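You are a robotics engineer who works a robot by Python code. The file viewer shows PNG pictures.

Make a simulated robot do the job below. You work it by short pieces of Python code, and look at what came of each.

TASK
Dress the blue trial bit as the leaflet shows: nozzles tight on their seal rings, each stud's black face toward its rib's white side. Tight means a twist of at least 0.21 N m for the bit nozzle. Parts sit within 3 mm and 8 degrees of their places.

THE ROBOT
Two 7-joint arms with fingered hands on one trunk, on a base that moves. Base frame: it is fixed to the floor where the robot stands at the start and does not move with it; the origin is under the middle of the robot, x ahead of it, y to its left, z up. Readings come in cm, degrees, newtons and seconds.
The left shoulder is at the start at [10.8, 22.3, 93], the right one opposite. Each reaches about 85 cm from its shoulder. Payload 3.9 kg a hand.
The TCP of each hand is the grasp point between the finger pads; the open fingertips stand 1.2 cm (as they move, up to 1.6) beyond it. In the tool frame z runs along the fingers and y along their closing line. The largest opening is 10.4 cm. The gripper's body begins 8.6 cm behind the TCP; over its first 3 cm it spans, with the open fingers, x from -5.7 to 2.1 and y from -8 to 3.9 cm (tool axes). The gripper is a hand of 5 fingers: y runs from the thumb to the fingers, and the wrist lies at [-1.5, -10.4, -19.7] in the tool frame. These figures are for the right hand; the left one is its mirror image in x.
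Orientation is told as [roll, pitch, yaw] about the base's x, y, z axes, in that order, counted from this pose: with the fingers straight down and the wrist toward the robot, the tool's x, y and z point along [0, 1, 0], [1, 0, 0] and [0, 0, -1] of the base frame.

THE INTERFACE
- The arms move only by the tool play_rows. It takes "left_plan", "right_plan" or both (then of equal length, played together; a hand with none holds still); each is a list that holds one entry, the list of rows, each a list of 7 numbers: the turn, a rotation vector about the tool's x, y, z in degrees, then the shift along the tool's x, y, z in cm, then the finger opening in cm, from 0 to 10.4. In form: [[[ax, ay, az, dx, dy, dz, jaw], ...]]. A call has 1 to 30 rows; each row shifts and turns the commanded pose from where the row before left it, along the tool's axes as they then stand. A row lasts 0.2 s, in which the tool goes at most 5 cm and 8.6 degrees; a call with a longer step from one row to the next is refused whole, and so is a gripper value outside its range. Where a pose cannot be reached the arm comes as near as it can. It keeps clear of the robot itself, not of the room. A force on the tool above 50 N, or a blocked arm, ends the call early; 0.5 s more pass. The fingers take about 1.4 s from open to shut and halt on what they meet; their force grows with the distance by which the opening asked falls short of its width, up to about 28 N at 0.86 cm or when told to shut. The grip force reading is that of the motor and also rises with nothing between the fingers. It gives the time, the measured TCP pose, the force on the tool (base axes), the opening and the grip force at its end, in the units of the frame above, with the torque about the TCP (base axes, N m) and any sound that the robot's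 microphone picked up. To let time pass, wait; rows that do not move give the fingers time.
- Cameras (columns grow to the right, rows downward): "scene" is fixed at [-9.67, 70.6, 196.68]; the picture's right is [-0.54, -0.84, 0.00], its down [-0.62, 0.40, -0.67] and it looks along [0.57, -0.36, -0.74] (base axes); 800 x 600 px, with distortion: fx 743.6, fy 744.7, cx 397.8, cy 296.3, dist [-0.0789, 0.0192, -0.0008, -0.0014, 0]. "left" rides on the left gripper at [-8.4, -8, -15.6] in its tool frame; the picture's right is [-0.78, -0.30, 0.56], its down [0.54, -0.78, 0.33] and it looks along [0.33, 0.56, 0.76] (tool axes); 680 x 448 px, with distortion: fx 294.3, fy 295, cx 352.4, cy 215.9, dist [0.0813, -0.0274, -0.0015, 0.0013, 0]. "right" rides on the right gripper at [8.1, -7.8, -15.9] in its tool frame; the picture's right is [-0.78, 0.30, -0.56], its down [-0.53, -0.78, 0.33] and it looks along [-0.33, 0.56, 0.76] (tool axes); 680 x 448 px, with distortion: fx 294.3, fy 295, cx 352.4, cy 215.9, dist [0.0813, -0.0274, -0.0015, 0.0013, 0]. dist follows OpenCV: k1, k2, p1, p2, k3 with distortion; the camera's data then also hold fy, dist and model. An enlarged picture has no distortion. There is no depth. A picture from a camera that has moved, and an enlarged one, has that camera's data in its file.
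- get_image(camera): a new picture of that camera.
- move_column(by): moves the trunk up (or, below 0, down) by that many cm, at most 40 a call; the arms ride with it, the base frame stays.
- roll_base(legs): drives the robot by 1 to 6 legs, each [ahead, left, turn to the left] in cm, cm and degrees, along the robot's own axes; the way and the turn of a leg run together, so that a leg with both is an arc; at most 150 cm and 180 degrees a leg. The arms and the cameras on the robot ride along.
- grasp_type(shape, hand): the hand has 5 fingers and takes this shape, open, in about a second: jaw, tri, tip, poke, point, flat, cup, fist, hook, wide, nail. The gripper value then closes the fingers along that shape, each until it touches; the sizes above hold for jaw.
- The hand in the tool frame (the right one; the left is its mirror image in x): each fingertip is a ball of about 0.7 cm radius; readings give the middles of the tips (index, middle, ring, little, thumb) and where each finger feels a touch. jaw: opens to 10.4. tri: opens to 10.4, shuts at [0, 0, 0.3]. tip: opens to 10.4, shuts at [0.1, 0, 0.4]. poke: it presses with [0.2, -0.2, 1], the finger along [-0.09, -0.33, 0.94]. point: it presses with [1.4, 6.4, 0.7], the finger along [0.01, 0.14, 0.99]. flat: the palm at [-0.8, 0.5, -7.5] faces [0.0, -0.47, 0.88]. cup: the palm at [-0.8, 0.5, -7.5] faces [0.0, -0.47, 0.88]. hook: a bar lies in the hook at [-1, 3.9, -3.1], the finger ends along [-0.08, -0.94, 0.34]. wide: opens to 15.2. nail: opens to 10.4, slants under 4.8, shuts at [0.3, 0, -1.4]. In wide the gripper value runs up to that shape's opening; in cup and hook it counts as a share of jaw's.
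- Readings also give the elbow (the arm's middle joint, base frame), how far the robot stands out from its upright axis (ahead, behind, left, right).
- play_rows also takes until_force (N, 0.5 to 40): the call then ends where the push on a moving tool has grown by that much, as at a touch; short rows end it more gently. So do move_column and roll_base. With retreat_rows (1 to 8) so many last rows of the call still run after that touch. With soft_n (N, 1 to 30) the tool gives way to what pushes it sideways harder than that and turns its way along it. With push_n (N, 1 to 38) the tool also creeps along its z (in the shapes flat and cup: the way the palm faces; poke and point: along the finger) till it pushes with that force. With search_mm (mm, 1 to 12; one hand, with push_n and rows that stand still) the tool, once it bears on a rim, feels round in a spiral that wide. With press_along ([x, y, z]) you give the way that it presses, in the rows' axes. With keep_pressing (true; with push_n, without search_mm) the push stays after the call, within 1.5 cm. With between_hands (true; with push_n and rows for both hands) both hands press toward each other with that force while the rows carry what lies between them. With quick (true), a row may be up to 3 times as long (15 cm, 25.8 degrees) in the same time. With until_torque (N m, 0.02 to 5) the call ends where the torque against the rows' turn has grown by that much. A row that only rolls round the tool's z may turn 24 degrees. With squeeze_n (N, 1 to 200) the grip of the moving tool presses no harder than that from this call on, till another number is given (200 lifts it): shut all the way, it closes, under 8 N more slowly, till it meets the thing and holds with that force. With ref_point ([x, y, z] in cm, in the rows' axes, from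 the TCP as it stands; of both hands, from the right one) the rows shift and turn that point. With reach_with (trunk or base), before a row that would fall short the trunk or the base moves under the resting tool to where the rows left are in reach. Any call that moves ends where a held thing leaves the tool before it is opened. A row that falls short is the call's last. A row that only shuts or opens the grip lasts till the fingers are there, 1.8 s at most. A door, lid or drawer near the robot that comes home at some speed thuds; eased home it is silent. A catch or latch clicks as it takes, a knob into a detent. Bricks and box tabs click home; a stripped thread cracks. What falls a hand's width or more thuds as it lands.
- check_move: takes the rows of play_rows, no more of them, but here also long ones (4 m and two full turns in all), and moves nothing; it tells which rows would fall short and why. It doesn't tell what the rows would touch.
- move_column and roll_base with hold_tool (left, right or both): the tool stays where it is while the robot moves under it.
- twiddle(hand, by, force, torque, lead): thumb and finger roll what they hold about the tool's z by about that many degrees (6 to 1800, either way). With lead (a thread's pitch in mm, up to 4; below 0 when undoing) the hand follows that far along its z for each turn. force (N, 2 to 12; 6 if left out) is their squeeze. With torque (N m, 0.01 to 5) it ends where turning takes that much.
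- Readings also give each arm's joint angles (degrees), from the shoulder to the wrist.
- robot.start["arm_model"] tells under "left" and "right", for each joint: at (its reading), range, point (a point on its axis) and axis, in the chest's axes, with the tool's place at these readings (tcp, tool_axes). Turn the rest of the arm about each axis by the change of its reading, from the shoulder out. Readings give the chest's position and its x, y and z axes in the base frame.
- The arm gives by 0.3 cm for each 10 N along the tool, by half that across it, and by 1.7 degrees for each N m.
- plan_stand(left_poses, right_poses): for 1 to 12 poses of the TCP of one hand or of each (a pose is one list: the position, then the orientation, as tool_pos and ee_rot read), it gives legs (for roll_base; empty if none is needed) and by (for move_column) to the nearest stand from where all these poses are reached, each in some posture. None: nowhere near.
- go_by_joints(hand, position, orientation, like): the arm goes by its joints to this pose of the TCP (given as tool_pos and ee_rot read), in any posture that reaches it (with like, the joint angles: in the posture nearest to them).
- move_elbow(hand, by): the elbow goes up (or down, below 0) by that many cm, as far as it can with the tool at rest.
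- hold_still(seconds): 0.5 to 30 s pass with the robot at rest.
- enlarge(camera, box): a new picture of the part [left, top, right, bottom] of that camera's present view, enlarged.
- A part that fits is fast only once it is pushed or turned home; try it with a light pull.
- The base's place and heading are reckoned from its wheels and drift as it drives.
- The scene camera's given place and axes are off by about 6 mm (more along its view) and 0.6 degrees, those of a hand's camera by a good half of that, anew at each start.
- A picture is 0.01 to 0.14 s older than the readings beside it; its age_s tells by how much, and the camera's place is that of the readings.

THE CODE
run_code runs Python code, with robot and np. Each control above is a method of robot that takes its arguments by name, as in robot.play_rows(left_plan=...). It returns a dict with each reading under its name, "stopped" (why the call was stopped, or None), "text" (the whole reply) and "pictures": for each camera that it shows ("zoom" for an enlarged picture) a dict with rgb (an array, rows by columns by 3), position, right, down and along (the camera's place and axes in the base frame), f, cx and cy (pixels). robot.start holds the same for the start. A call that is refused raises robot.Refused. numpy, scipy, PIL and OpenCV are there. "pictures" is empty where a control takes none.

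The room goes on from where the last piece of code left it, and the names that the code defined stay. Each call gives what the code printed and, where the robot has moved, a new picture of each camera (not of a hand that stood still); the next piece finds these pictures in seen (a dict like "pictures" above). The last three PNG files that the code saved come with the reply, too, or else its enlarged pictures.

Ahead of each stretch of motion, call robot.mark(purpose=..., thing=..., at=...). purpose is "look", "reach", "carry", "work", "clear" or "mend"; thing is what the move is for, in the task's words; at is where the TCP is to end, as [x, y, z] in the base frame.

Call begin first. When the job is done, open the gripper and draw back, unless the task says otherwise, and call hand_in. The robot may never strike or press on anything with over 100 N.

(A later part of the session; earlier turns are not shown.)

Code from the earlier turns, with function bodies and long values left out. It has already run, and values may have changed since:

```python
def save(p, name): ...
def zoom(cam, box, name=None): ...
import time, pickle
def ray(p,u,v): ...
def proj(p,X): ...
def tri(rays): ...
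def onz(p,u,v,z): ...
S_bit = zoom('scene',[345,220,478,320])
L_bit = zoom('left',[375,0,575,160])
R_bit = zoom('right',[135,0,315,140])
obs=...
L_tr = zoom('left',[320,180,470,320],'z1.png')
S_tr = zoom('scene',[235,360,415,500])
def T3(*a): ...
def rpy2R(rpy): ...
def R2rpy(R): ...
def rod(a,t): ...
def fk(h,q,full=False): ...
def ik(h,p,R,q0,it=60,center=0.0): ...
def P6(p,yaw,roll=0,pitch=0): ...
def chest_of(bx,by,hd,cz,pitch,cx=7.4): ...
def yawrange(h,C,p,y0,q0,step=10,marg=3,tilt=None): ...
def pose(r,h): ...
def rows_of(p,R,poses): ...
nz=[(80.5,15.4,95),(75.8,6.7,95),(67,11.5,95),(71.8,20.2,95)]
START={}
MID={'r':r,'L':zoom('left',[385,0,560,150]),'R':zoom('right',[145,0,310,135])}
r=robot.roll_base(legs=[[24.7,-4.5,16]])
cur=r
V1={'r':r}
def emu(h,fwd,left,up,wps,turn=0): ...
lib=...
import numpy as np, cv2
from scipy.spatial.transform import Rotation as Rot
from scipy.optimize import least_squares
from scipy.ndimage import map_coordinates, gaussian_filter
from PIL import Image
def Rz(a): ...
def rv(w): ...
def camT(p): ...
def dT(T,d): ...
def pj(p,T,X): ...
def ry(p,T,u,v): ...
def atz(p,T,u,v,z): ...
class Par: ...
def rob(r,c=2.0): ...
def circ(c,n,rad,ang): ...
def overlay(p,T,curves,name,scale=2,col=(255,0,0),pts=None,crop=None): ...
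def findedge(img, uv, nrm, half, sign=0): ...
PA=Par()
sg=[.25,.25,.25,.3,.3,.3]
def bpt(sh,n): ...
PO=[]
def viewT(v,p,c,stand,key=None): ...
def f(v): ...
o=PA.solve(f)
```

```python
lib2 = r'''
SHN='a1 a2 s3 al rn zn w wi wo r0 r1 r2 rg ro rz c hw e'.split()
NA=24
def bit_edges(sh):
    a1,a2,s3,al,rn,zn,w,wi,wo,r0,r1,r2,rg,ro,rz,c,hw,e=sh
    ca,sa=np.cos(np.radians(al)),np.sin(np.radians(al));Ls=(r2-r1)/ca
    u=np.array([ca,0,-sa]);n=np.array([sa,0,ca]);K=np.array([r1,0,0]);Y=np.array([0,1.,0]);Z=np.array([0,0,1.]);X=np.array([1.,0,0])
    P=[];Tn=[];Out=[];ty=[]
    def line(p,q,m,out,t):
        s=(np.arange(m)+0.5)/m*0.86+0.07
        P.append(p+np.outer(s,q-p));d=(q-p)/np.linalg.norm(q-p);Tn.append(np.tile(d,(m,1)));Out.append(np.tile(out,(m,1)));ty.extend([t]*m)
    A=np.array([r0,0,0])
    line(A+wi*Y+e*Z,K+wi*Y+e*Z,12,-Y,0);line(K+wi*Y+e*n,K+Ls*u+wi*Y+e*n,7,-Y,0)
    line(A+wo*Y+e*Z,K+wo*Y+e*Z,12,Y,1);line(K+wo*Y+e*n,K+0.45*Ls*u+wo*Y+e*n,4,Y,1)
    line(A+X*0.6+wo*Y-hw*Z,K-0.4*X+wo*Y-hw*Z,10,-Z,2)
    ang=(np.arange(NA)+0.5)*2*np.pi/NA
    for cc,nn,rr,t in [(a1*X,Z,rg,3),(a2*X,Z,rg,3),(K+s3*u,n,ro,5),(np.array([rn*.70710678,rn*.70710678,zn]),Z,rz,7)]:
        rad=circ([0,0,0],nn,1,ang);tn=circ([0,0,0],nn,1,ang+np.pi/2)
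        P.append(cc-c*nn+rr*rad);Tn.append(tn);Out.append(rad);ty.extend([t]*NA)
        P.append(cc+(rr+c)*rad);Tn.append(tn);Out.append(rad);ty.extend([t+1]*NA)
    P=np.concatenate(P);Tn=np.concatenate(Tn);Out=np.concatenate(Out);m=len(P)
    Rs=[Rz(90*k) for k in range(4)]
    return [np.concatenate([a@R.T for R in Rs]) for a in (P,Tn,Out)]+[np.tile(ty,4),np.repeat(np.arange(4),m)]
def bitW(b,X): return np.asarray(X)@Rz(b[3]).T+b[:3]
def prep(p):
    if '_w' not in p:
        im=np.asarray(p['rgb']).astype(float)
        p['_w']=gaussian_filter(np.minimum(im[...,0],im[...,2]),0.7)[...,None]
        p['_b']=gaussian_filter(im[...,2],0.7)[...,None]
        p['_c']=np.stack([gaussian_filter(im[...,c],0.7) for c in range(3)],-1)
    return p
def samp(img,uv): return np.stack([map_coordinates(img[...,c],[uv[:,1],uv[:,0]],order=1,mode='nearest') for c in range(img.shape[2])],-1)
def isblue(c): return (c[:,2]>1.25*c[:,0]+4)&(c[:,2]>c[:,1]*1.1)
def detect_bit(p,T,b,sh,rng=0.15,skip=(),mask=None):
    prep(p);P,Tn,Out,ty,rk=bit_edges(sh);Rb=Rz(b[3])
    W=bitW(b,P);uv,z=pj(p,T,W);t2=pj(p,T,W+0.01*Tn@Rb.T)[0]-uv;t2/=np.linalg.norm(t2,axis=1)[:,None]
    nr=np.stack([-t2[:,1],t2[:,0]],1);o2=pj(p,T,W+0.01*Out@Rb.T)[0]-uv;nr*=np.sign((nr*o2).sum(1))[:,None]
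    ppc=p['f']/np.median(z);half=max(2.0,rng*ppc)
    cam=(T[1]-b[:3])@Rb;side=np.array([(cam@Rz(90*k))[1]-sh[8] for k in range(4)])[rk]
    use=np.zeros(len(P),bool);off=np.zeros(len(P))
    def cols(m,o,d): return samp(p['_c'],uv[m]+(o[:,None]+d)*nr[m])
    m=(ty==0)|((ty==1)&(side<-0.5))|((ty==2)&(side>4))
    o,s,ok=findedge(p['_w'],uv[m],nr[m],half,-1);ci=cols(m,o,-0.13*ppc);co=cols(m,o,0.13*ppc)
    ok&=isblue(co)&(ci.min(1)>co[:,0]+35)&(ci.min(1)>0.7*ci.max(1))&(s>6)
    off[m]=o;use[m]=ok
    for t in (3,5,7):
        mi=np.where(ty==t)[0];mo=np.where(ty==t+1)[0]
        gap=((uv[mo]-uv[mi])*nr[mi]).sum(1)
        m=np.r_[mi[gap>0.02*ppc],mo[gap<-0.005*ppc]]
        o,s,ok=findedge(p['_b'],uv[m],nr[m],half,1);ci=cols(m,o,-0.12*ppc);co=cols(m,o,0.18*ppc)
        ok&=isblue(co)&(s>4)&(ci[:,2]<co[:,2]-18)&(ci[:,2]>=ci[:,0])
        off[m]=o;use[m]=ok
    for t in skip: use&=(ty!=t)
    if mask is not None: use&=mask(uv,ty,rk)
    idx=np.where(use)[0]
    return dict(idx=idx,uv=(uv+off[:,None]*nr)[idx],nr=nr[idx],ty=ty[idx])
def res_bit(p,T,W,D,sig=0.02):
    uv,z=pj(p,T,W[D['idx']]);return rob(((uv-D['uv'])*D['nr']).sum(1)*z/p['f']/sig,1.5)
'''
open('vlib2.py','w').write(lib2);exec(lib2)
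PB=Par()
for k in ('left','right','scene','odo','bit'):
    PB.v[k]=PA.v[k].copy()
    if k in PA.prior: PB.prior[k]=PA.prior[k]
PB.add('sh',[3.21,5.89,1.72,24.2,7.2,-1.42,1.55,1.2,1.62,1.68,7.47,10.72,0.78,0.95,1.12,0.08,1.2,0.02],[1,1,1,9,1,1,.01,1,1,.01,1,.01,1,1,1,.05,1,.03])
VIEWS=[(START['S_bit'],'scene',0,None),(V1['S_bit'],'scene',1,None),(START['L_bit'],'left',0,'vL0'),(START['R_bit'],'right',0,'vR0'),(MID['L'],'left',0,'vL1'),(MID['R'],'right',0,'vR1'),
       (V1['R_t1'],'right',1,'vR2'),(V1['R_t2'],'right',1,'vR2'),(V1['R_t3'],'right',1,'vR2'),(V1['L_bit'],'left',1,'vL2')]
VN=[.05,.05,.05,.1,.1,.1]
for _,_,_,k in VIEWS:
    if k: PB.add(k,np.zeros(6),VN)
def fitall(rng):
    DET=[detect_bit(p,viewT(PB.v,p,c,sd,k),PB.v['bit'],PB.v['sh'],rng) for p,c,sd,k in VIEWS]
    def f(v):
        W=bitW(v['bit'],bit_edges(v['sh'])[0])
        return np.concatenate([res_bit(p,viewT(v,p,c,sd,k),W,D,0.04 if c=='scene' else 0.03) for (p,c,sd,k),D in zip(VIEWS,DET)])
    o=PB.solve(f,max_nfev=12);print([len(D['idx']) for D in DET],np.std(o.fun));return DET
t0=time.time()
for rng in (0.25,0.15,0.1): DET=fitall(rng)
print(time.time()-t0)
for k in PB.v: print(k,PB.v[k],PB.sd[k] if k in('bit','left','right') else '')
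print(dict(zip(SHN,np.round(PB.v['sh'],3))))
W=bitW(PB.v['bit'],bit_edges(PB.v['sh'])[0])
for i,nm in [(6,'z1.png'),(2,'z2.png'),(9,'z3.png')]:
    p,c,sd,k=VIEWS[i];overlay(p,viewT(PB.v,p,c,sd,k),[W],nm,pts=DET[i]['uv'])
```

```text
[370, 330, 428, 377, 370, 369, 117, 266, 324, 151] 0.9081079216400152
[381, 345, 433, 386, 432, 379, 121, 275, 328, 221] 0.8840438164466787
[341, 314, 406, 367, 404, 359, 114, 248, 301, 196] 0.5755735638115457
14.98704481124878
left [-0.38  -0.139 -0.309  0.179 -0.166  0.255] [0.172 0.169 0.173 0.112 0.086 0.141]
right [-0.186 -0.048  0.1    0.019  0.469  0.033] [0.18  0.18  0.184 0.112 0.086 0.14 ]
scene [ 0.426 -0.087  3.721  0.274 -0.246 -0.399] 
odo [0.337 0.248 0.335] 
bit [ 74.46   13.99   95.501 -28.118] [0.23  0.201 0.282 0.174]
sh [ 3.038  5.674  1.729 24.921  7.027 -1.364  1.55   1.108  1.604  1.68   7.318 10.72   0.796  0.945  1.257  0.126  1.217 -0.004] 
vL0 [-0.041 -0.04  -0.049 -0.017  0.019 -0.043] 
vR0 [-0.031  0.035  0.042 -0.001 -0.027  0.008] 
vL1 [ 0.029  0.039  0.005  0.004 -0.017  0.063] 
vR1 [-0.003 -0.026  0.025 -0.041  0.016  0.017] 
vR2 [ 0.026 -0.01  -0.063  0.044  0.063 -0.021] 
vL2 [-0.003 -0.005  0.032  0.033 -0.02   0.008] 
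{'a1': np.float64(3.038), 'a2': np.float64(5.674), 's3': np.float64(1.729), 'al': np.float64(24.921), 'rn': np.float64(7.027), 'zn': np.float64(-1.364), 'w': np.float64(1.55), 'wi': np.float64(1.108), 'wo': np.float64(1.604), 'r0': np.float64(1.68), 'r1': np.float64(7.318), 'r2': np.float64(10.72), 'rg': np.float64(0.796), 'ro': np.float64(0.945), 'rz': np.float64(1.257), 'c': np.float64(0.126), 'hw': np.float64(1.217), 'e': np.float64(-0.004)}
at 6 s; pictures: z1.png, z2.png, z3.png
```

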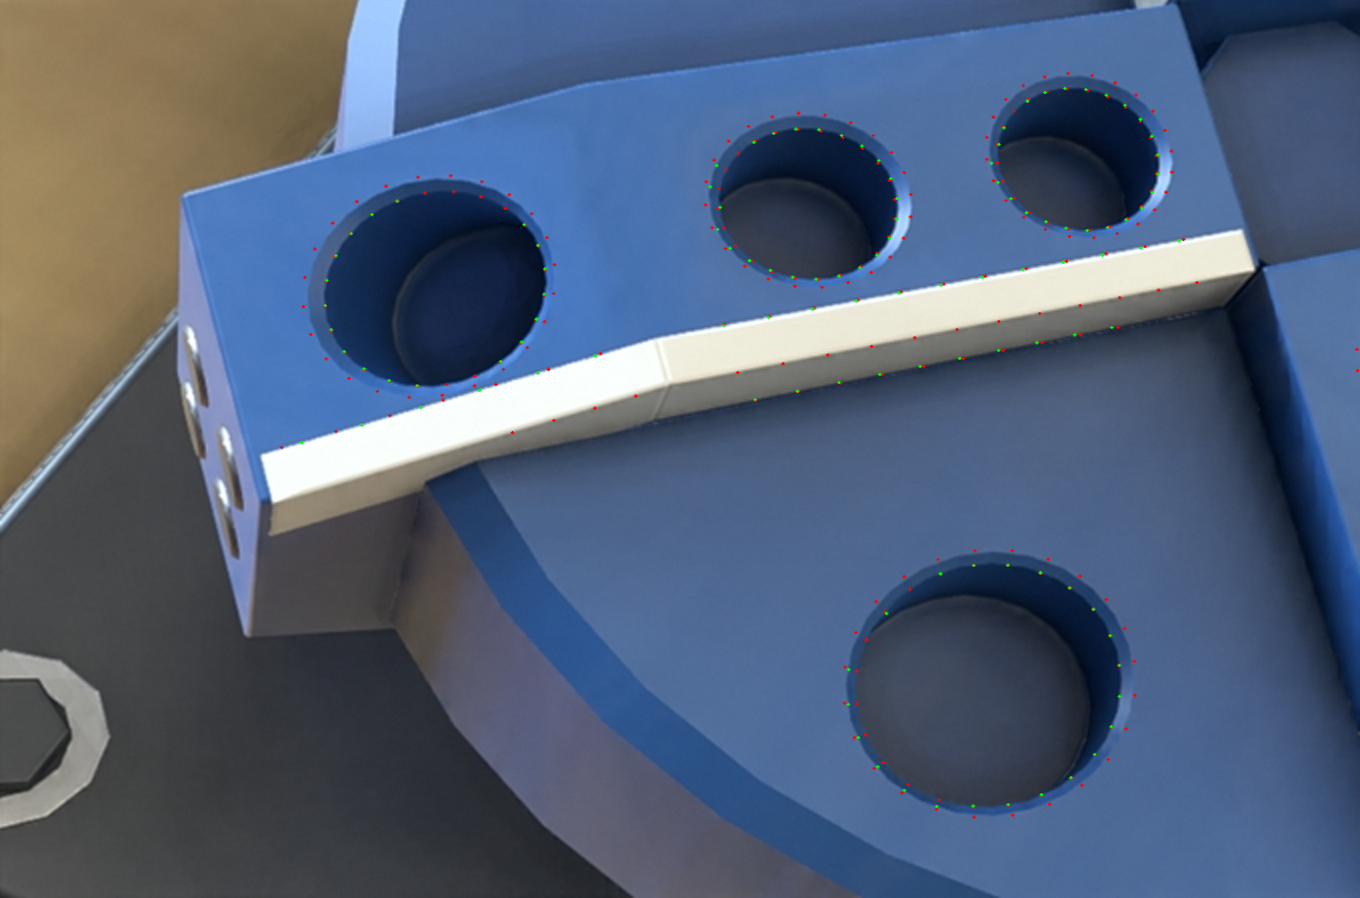

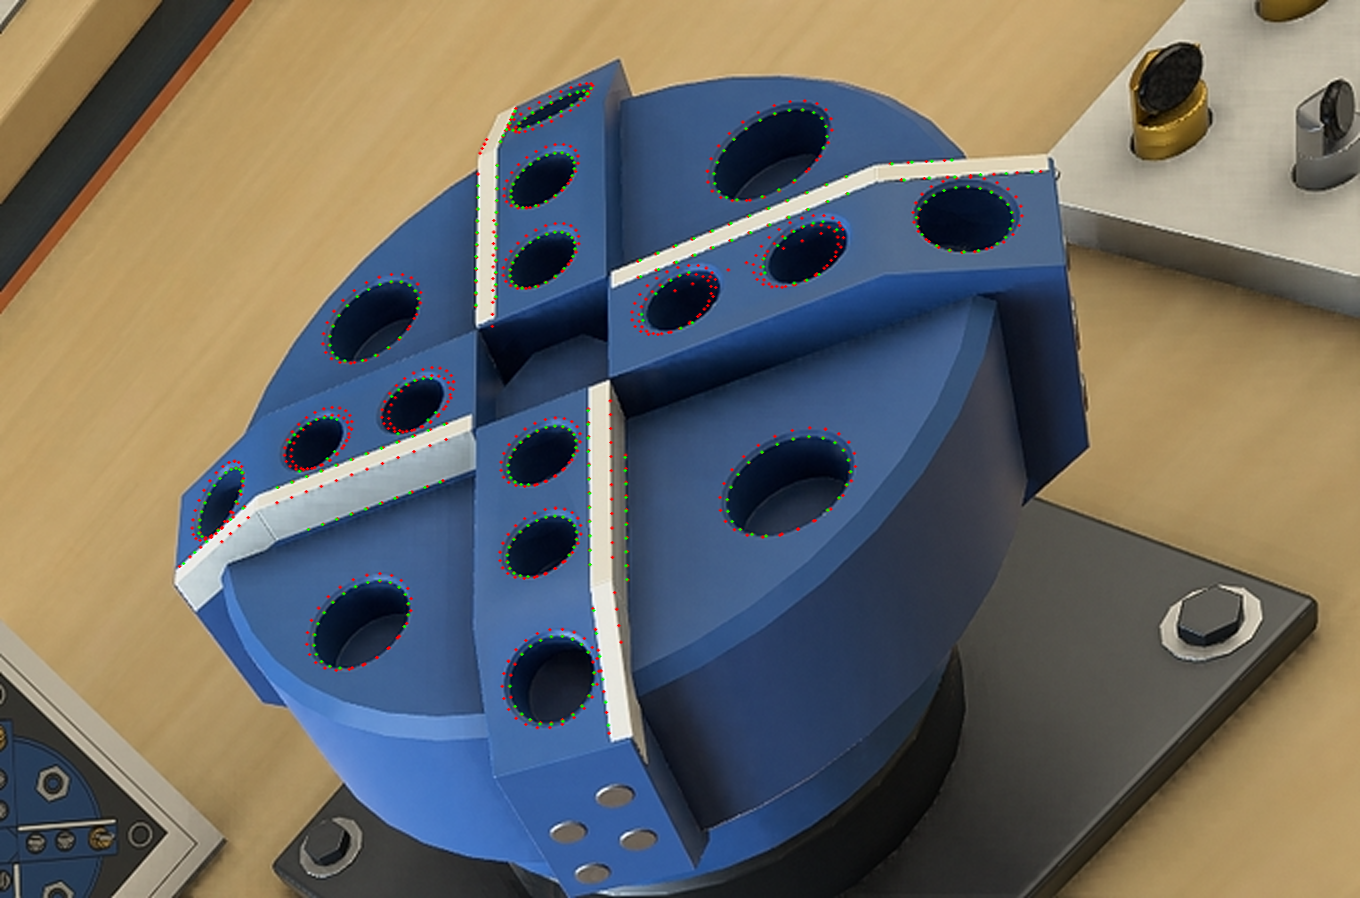

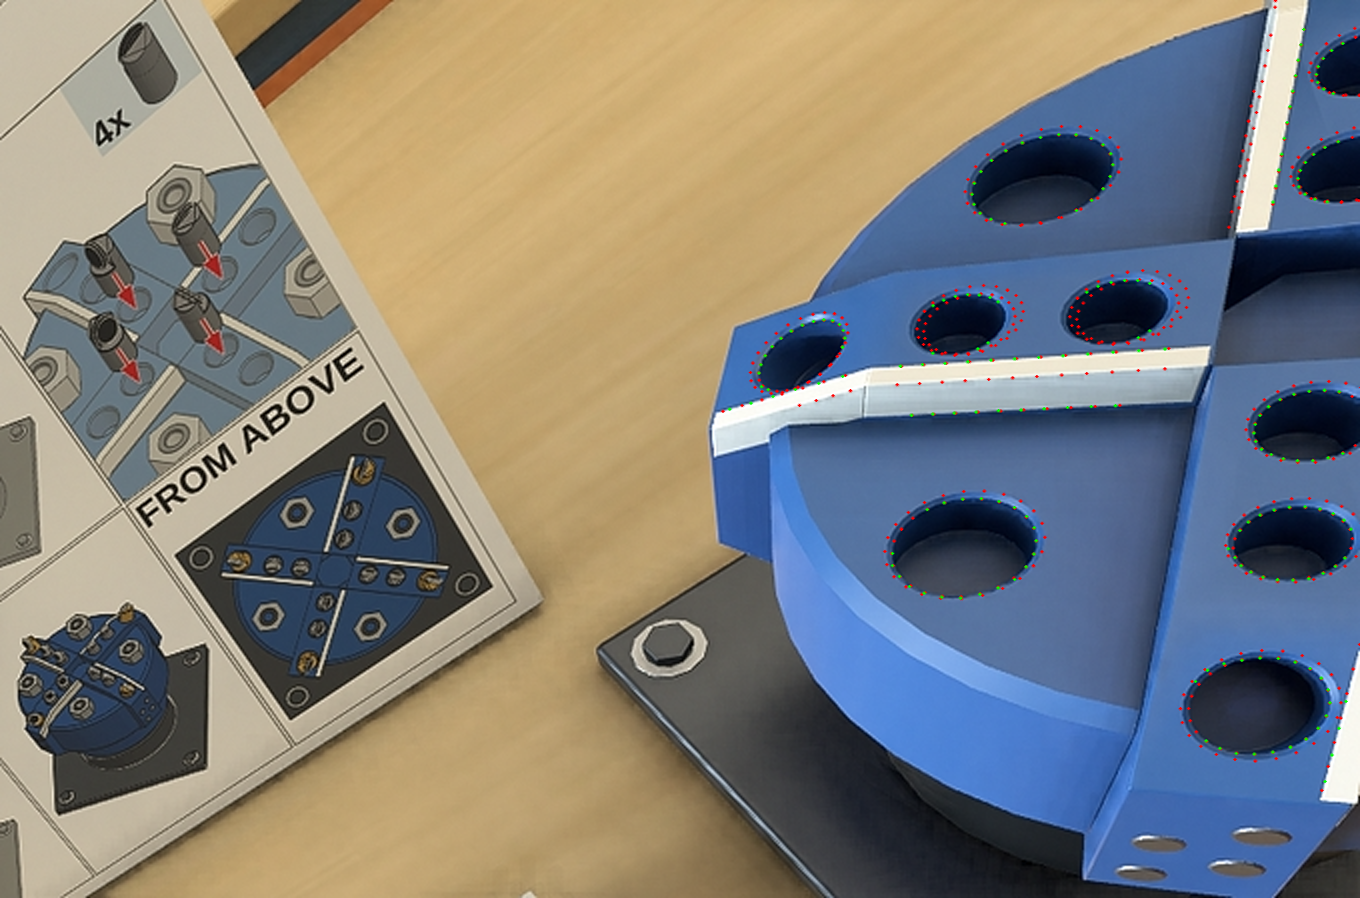

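```python
lib3 = r'''
_be=bit_edges
def bit_edges(sh):
    P,Tn,Out,ty,rk=_be(sh[:18]);d=np.asarray(sh[18:]).reshape(4,5);al=np.radians(sh[3]);P=P.copy();m=len(P)//4;j=np.arange(len(P))%m
    i0=45
    for k in range(4):
        R=Rz(90*k);b=k*m+i0
        P[b:b+2*NA]+=R@[d[k,0],0,0];P[b+2*NA:b+4*NA]+=R@[d[k,1],0,0]
        P[b+4*NA:b+6*NA]+=R@(d[k,2]*np.array([np.cos(al),0,-np.sin(al)]));P[b+6*NA:b+8*NA]+=R@[d[k,3],d[k,4],0]
    return P,Tn,Out,ty,rk
def hole(sh,kind,k):
    a1,a2,s3,al,rn,zn,w,wi,wo,r0,r1=sh[:11];d=np.asarray(sh[18:]).reshape(4,5)[k];R=Rz(90*k);al=np.radians(al);Z=np.array([0,0,1.])
    if kind=='n': return R@np.array([rn*.70710678+d[3],rn*.70710678+d[4],zn]),Z
    if kind==1: return R@np.array([a1+d[0],0,0]),Z
    if kind==2: return R@np.array([a2+d[1],0,0]),Z
    s=s3+d[2];return R@np.array([r1+s*np.cos(al),0,-s*np.sin(al)]),R@np.array([np.sin(al),0,np.cos(al)])
'''
open('vlib3.py','w').write(lib3);exec(lib3)
d0=np.zeros((4,5));d0[[1,3],:2]=0.28
PB.v['sh']=np.r_[PB.v['sh'],d0.ravel()]
m,s=PB.prior['sh'];PB.prior['sh']=(np.r_[m,d0.ravel()],np.r_[s,np.full(20,0.2)])
for rng in (0.2,0.12,0.1): DET=fitall(rng)
for k in PB.v: print(k,PB.v[k],PB.sd[k] if k in('bit','left','right') else '')
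print({a:round(float(b),3) for a,b in zip(SHN,PB.v['sh'])})
for k in range(4): print([np.round(Rz(-90*k)@hole(PB.v['sh'],t,k)[0],2) for t in (1,2,3,'n')])
W=bitW(PB.v['bit'],bit_edges(PB.v['sh'])[0])
for i,nm in [(8,'z1.png'),(0,'z2.png')]:
    p,c,sd,k=VIEWS[i];overlay(p,viewT(PB.v,p,c,sd,k),[W],nm,pts=DET[i]['uv'])
```

```text
[383, 344, 449, 388, 445, 380, 123, 274, 330, 228] 0.48584235423639777
[383, 344, 442, 391, 441, 386, 116, 271, 331, 225] 0.38241088516410787
[379, 339, 449, 392, 445, 390, 120, 278, 329, 223] 0.3230401859706242
left [-0.45  -0.092 -0.22   0.127 -0.162  0.279] [0.172 0.169 0.173 0.114 0.085 0.143]
right [-0.054  0.116  0.267  0.056  0.368  0.04 ] [0.18  0.181 0.184 0.112 0.095 0.14 ]
scene [ 0.368  0.032  2.115  0.206 -0.246 -0.412] 
odo [0.008 0.071 0.351] 
bit [ 74.734  13.848  94.894 -28.089] [0.232 0.203 0.283 0.174]
sh [ 3.031  5.705  1.762 25.022  7.133 -1.379  1.55   1.125  1.629  1.68   7.429 10.72   0.809  0.96   1.277  0.122  1.232  0.001  0.038  0.04   0.012 -0.007
 -0.007  0.237  0.235 -0.    -0.003  0.008  0.043  0.043 -0.     0.015  0.004  0.235  0.235 -0.01   0.011 -0.009] 
vL0 [-0.041 -0.038 -0.055 -0.012  0.    -0.046] 
vR0 [-0.031  0.04   0.05   0.011 -0.022  0.017] 
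vL1 [ 0.032  0.045  0.005  0.014 -0.037  0.054] 
vR1 [-0.011 -0.028  0.036 -0.031  0.03   0.018] 
vR2 [ 0.04  -0.007 -0.075  0.026  0.032 -0.03 ] 
vL2 [-0.01  -0.011  0.04   0.012  0.019  0.023] 
{'a1': 3.031, 'a2': 5.705, 's3': 1.762, 'al': 25.022, 'rn': 7.133, 'zn': -1.379, 'w': 1.55, 'wi': 1.125, 'wo': 1.629, 'r0': 1.68, 'r1': 7.429, 'r2': 10.72, 'rg': 0.809, 'ro': 0.96, 'rz': 1.277, 'c': 0.122, 'hw': 1.232, 'e': 0.001}
[array([3.07, 0.  , 0.  ]), array([5.75, 0.  , 0.  ]), array([ 9.04,  0.  , -0.75]), array([ 5.04,  5.04, -1.38])]
[array([3.27, 0.  , 0.  ]), array([5.94, 0.  , 0.  ]), array([ 9.03,  0.  , -0.75]), array([ 5.04,  5.05, -1.38])]
[array([3.07, 0.  , 0.  ]), array([5.75, 0.  , 0.  ]), array([ 9.03,  0.  , -0.75]), array([ 5.06,  5.05, -1.38])]
[array([3.27, 0.  , 0.  ]), array([5.94, 0.  , 0.  ]), array([ 9.02,  0.  , -0.74]), array([ 5.05,  5.03, -1.38])]
at 6 s; pictures: z1.png, z2.png
```

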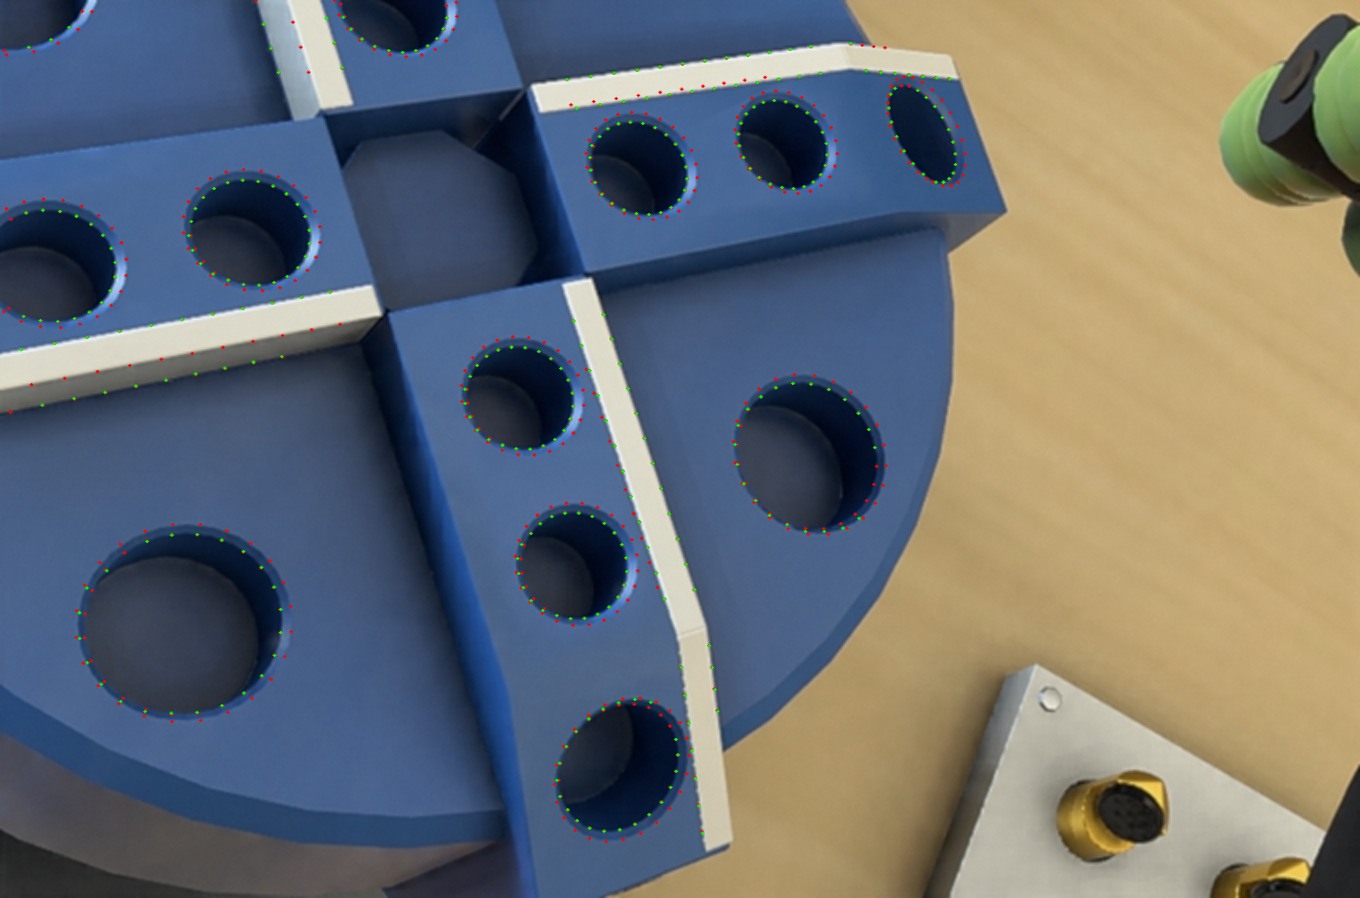

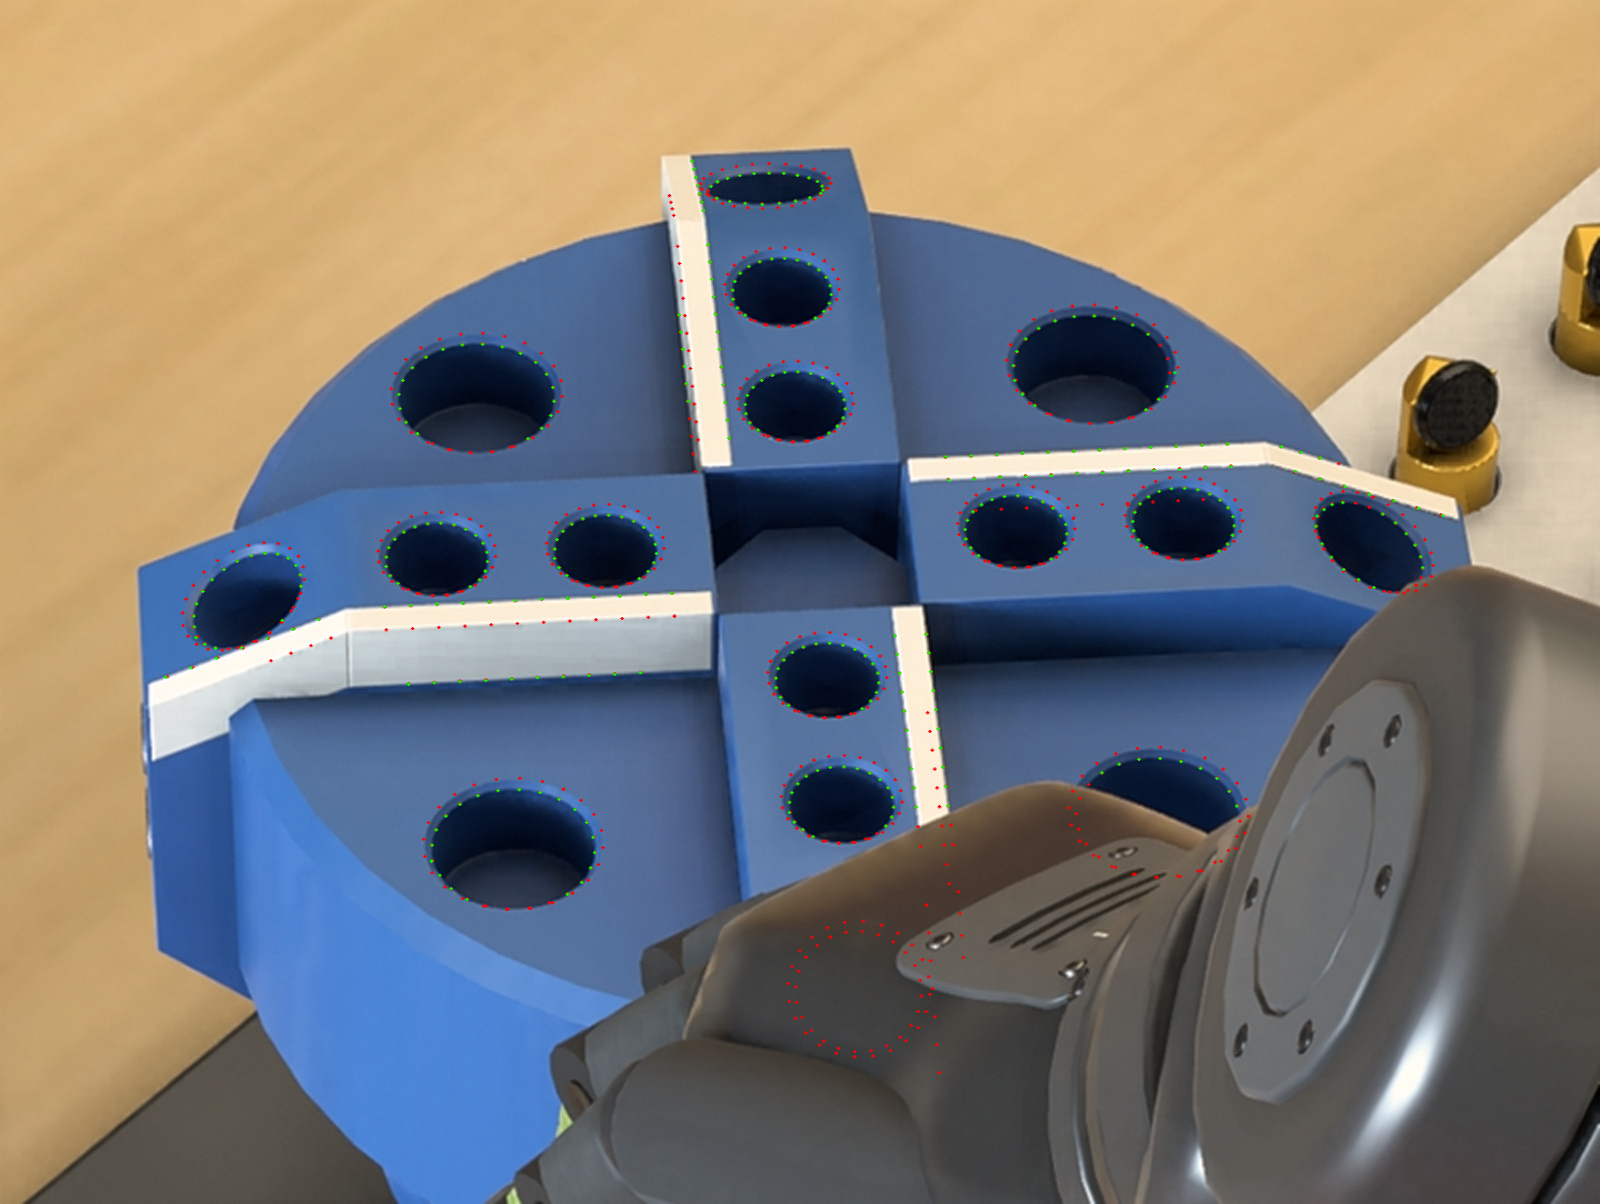

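```python
lib4 = r'''
ANG=np.linspace(0,2*np.pi,90,endpoint=False);UC=np.stack([np.cos(ANG),np.sin(ANG),0*ANG],1)
def ringpts(c,rs,R=np.eye(3)):
    r,t,ch=rs;Z=np.array([0,0,1.])
    return np.concatenate([UC*(r-ch)+Z*t/2,UC*r+Z*(t/2-ch),UC*r-Z*(t/2-ch),UC*(r-ch)-Z*t/2])@R.T+c
def chan(p,kind):
    k='_'+kind
    if k not in p:
        im=np.asarray(p['rgb']).astype(float);s=im.sum(2)+30
        x={'or':(im[...,0]-im[...,1])/s*500,'gr':(im[...,1]-np.maximum(im[...,0],im[...,2])*0.5-im[...,2]*0.5)/s*500,'nb':(im[...,0]-im[...,2])/s*300,'dk':-im.mean(2),'lt':im.mean(2)}[kind]
        p[k]=gaussian_filter(x,0.7)[...,None]
    return p[k]
def detect_sil(p,T,pts,kind,rng,n=40,minS=8,check=None):
    prep(p);a=np.arange(n)*2*np.pi/n;nr=np.stack([np.cos(a),np.sin(a)],1);uv,z=pj(p,T,pts);q=uv[(uv@nr.T).argmax(0)]
    ppc=p['f']/np.median(z);o,s,ok=findedge(chan(p,kind),q,nr,max(2,rng*ppc),-1);ok&=s>minS;e=q+o[:,None]*nr
    if check is not None: ok&=check(samp(p['_c'],e-0.08*ppc*nr),samp(p['_c'],e+0.08*ppc*nr))
    return dict(uv=e[ok],nr=nr[ok])
def res_sil(p,T,pts,D,sig=0.02):
    if len(D['uv'])==0: return np.zeros(0)
    uv,z=pj(p,T,pts);return rob(((uv@D['nr'].T).max(0)-(D['uv']*D['nr']).sum(1))*np.median(z)/p['f']/sig,1.5)
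def isor(c): return (c[:,0]>1.45*c[:,1])&(c[:,0]>2*c[:,2])
def isgreen(c): return (c[:,1]>c[:,0]*1.02)&(c[:,1]>c[:,2]*1.2)
def chk_ring(ci,co): return isor(ci)&~isor(co)&~isgreen(co)&(co.mean(1)>30)
'''
open('vlib4.py','w').write(lib4);exec(lib4)
def tri2(*a): return tri([ry(p,viewT(PB.v,p,c,sd,k),*uv) for p,c,sd,k,uv in a])
pins=[]
for s,l,l2 in [((617,202),(449,172),(515,121)),((524,288),(378,246),(363,191)),((427,379),(309,318),(224,256)),((325,475),(242,387),(95,315))]:
    X,e=tri2((S_tr,'scene',0,None,s),(L_tr,'left',0,'vL0',l),(V1['L_r'],'left',1,'vL2',l2));pins.append(X);print(X,np.array(e))
PB.add('rxy',np.array(pins)[:,:2].ravel());PB.add('rz',[np.mean(pins,0)[2]-0.55]);PB.add('rs',[1.17,0.42,0.06],[.3,.2,.02])
RV=[(START['S_r1'],'scene',0,None),(START['S_r2'],'scene',0,None),(START['L_r1'],'left',0,'vL0'),(START['L_r2'],'left',0,'vL0'),(START['R_r'],'right',0,'vR0'),(V1['L_r'],'left',1,'vL2'),(V1['L_r1'],'left',1,'vL2')]
def ringW(v,i): return ringpts(np.r_[v['rxy'][2*i:2*i+2],v['rz']],v['rs'])
def fitall(rng,rng2,keys=None):
    global DET,DR
    DET=[detect_bit(p,viewT(PB.v,p,c,sd,k),PB.v['bit'],PB.v['sh'],rng) for p,c,sd,k in VIEWS]
    DR=[[detect_sil(p,viewT(PB.v,p,c,sd,k),ringW(PB.v,i),'or',rng2,check=chk_ring) for i in range(4)] for p,c,sd,k in RV]
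    def f(v):
        W=bitW(v['bit'],bit_edges(v['sh'])[0]);RW=[ringW(v,i) for i in range(4)]
        out=[res_bit(p,viewT(v,p,c,sd,k),W,D,0.04 if c=='scene' else 0.03) for (p,c,sd,k),D in zip(VIEWS,DET)]
        for (p,c,sd,k),Ds in zip(RV,DR):
            T=viewT(v,p,c,sd,k);out+=[res_sil(p,T,RW[i],Ds[i],0.04) for i in range(4)]
        return np.concatenate(out)
    o=PB.solve(f,keys,max_nfev=10);print([[len(D['uv']) for D in Ds] for Ds in DR],np.std(o.fun))
for rng2 in (0.5,0.25,0.12): fitall(0.1,rng2)
for k in PB.v: print(k,PB.v[k][:18],PB.sd[k] if k in('bit','left','right','rz') else '')
for i,nm in [(6,'z1.png'),(4,'z2.png'),(0,'z3.png')]:
    p,c,sd,k=RV[i];overlay(p,viewT(PB.v,p,c,sd,k),[ringW(PB.v,j)[::3] for j in range(4)],nm,col=(0,0,255),pts=np.concatenate([D['uv'] for D in DR[i]]))
```

```text
[60.186 31.136 78.572] [0.022 0.032 0.034]
[58.483 36.798 78.568] [0.006 0.031 0.032]
[56.744 42.48  78.57 ] [0.019 0.028 0.026]
[55.035 48.199 78.534] [0.009 0.048 0.041]
[[40, 40, 23, 0], [0, 40, 40, 38], [40, 7, 0, 0], [0, 39, 39, 40], [40, 0, 0, 0], [34, 40, 39, 40], [36, 35, 0, 0]] 0.3632305823010626
[[40, 40, 27, 0], [0, 40, 40, 40], [40, 13, 0, 0], [0, 40, 40, 40], [39, 0, 0, 0], [40, 40, 40, 40], [39, 40, 0, 0]] 0.3650335749299883
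[[40, 40, 29, 0], [0, 40, 40, 38], [38, 14, 0, 0], [0, 39, 39, 39], [39, 0, 0, 0], [40, 40, 40, 40], [40, 40, 0, 0]] 0.3489681383825666
left [-0.445 -0.101 -0.229  0.119 -0.142  0.321] [0.172 0.168 0.172 0.112 0.083 0.141]
right [-0.128  0.09   0.249  0.036  0.384  0.071] [0.18  0.181 0.184 0.111 0.094 0.139]
scene [ 0.325  0.015  2.559  0.21  -0.216 -0.389] 
odo [0.072 0.1   0.358] 
bit [ 74.627  13.888  95.015 -28.125] [0.231 0.202 0.282 0.173]
sh [ 3.018  5.681  1.754 25.028  7.104 -1.374  1.55   1.12   1.622  1.68   7.398 10.72   0.806  0.956  1.271  0.121  1.227  0.002] 
vL0 [-0.039 -0.048 -0.075 -0.022 -0.017 -0.029] 
vR0 [-0.05   0.031  0.057  0.011 -0.004  0.021] 
vL1 [ 0.038  0.05   0.011  0.026 -0.044  0.052] 
vR1 [-0.005 -0.029  0.034 -0.032  0.023  0.02 ] 
vR2 [ 0.05   0.002 -0.081  0.025  0.024 -0.033] 
vL2 [-0.016 -0.006  0.056  0.009  0.045  0.012] 
rxy [60.145 31.115 58.438 36.737 56.711 42.448 54.993 48.114] 
rz [78.334] [0.372]
rs [1.188 0.457 0.059]
at 6 s; pictures: z1.png, z2.png, z3.png
```

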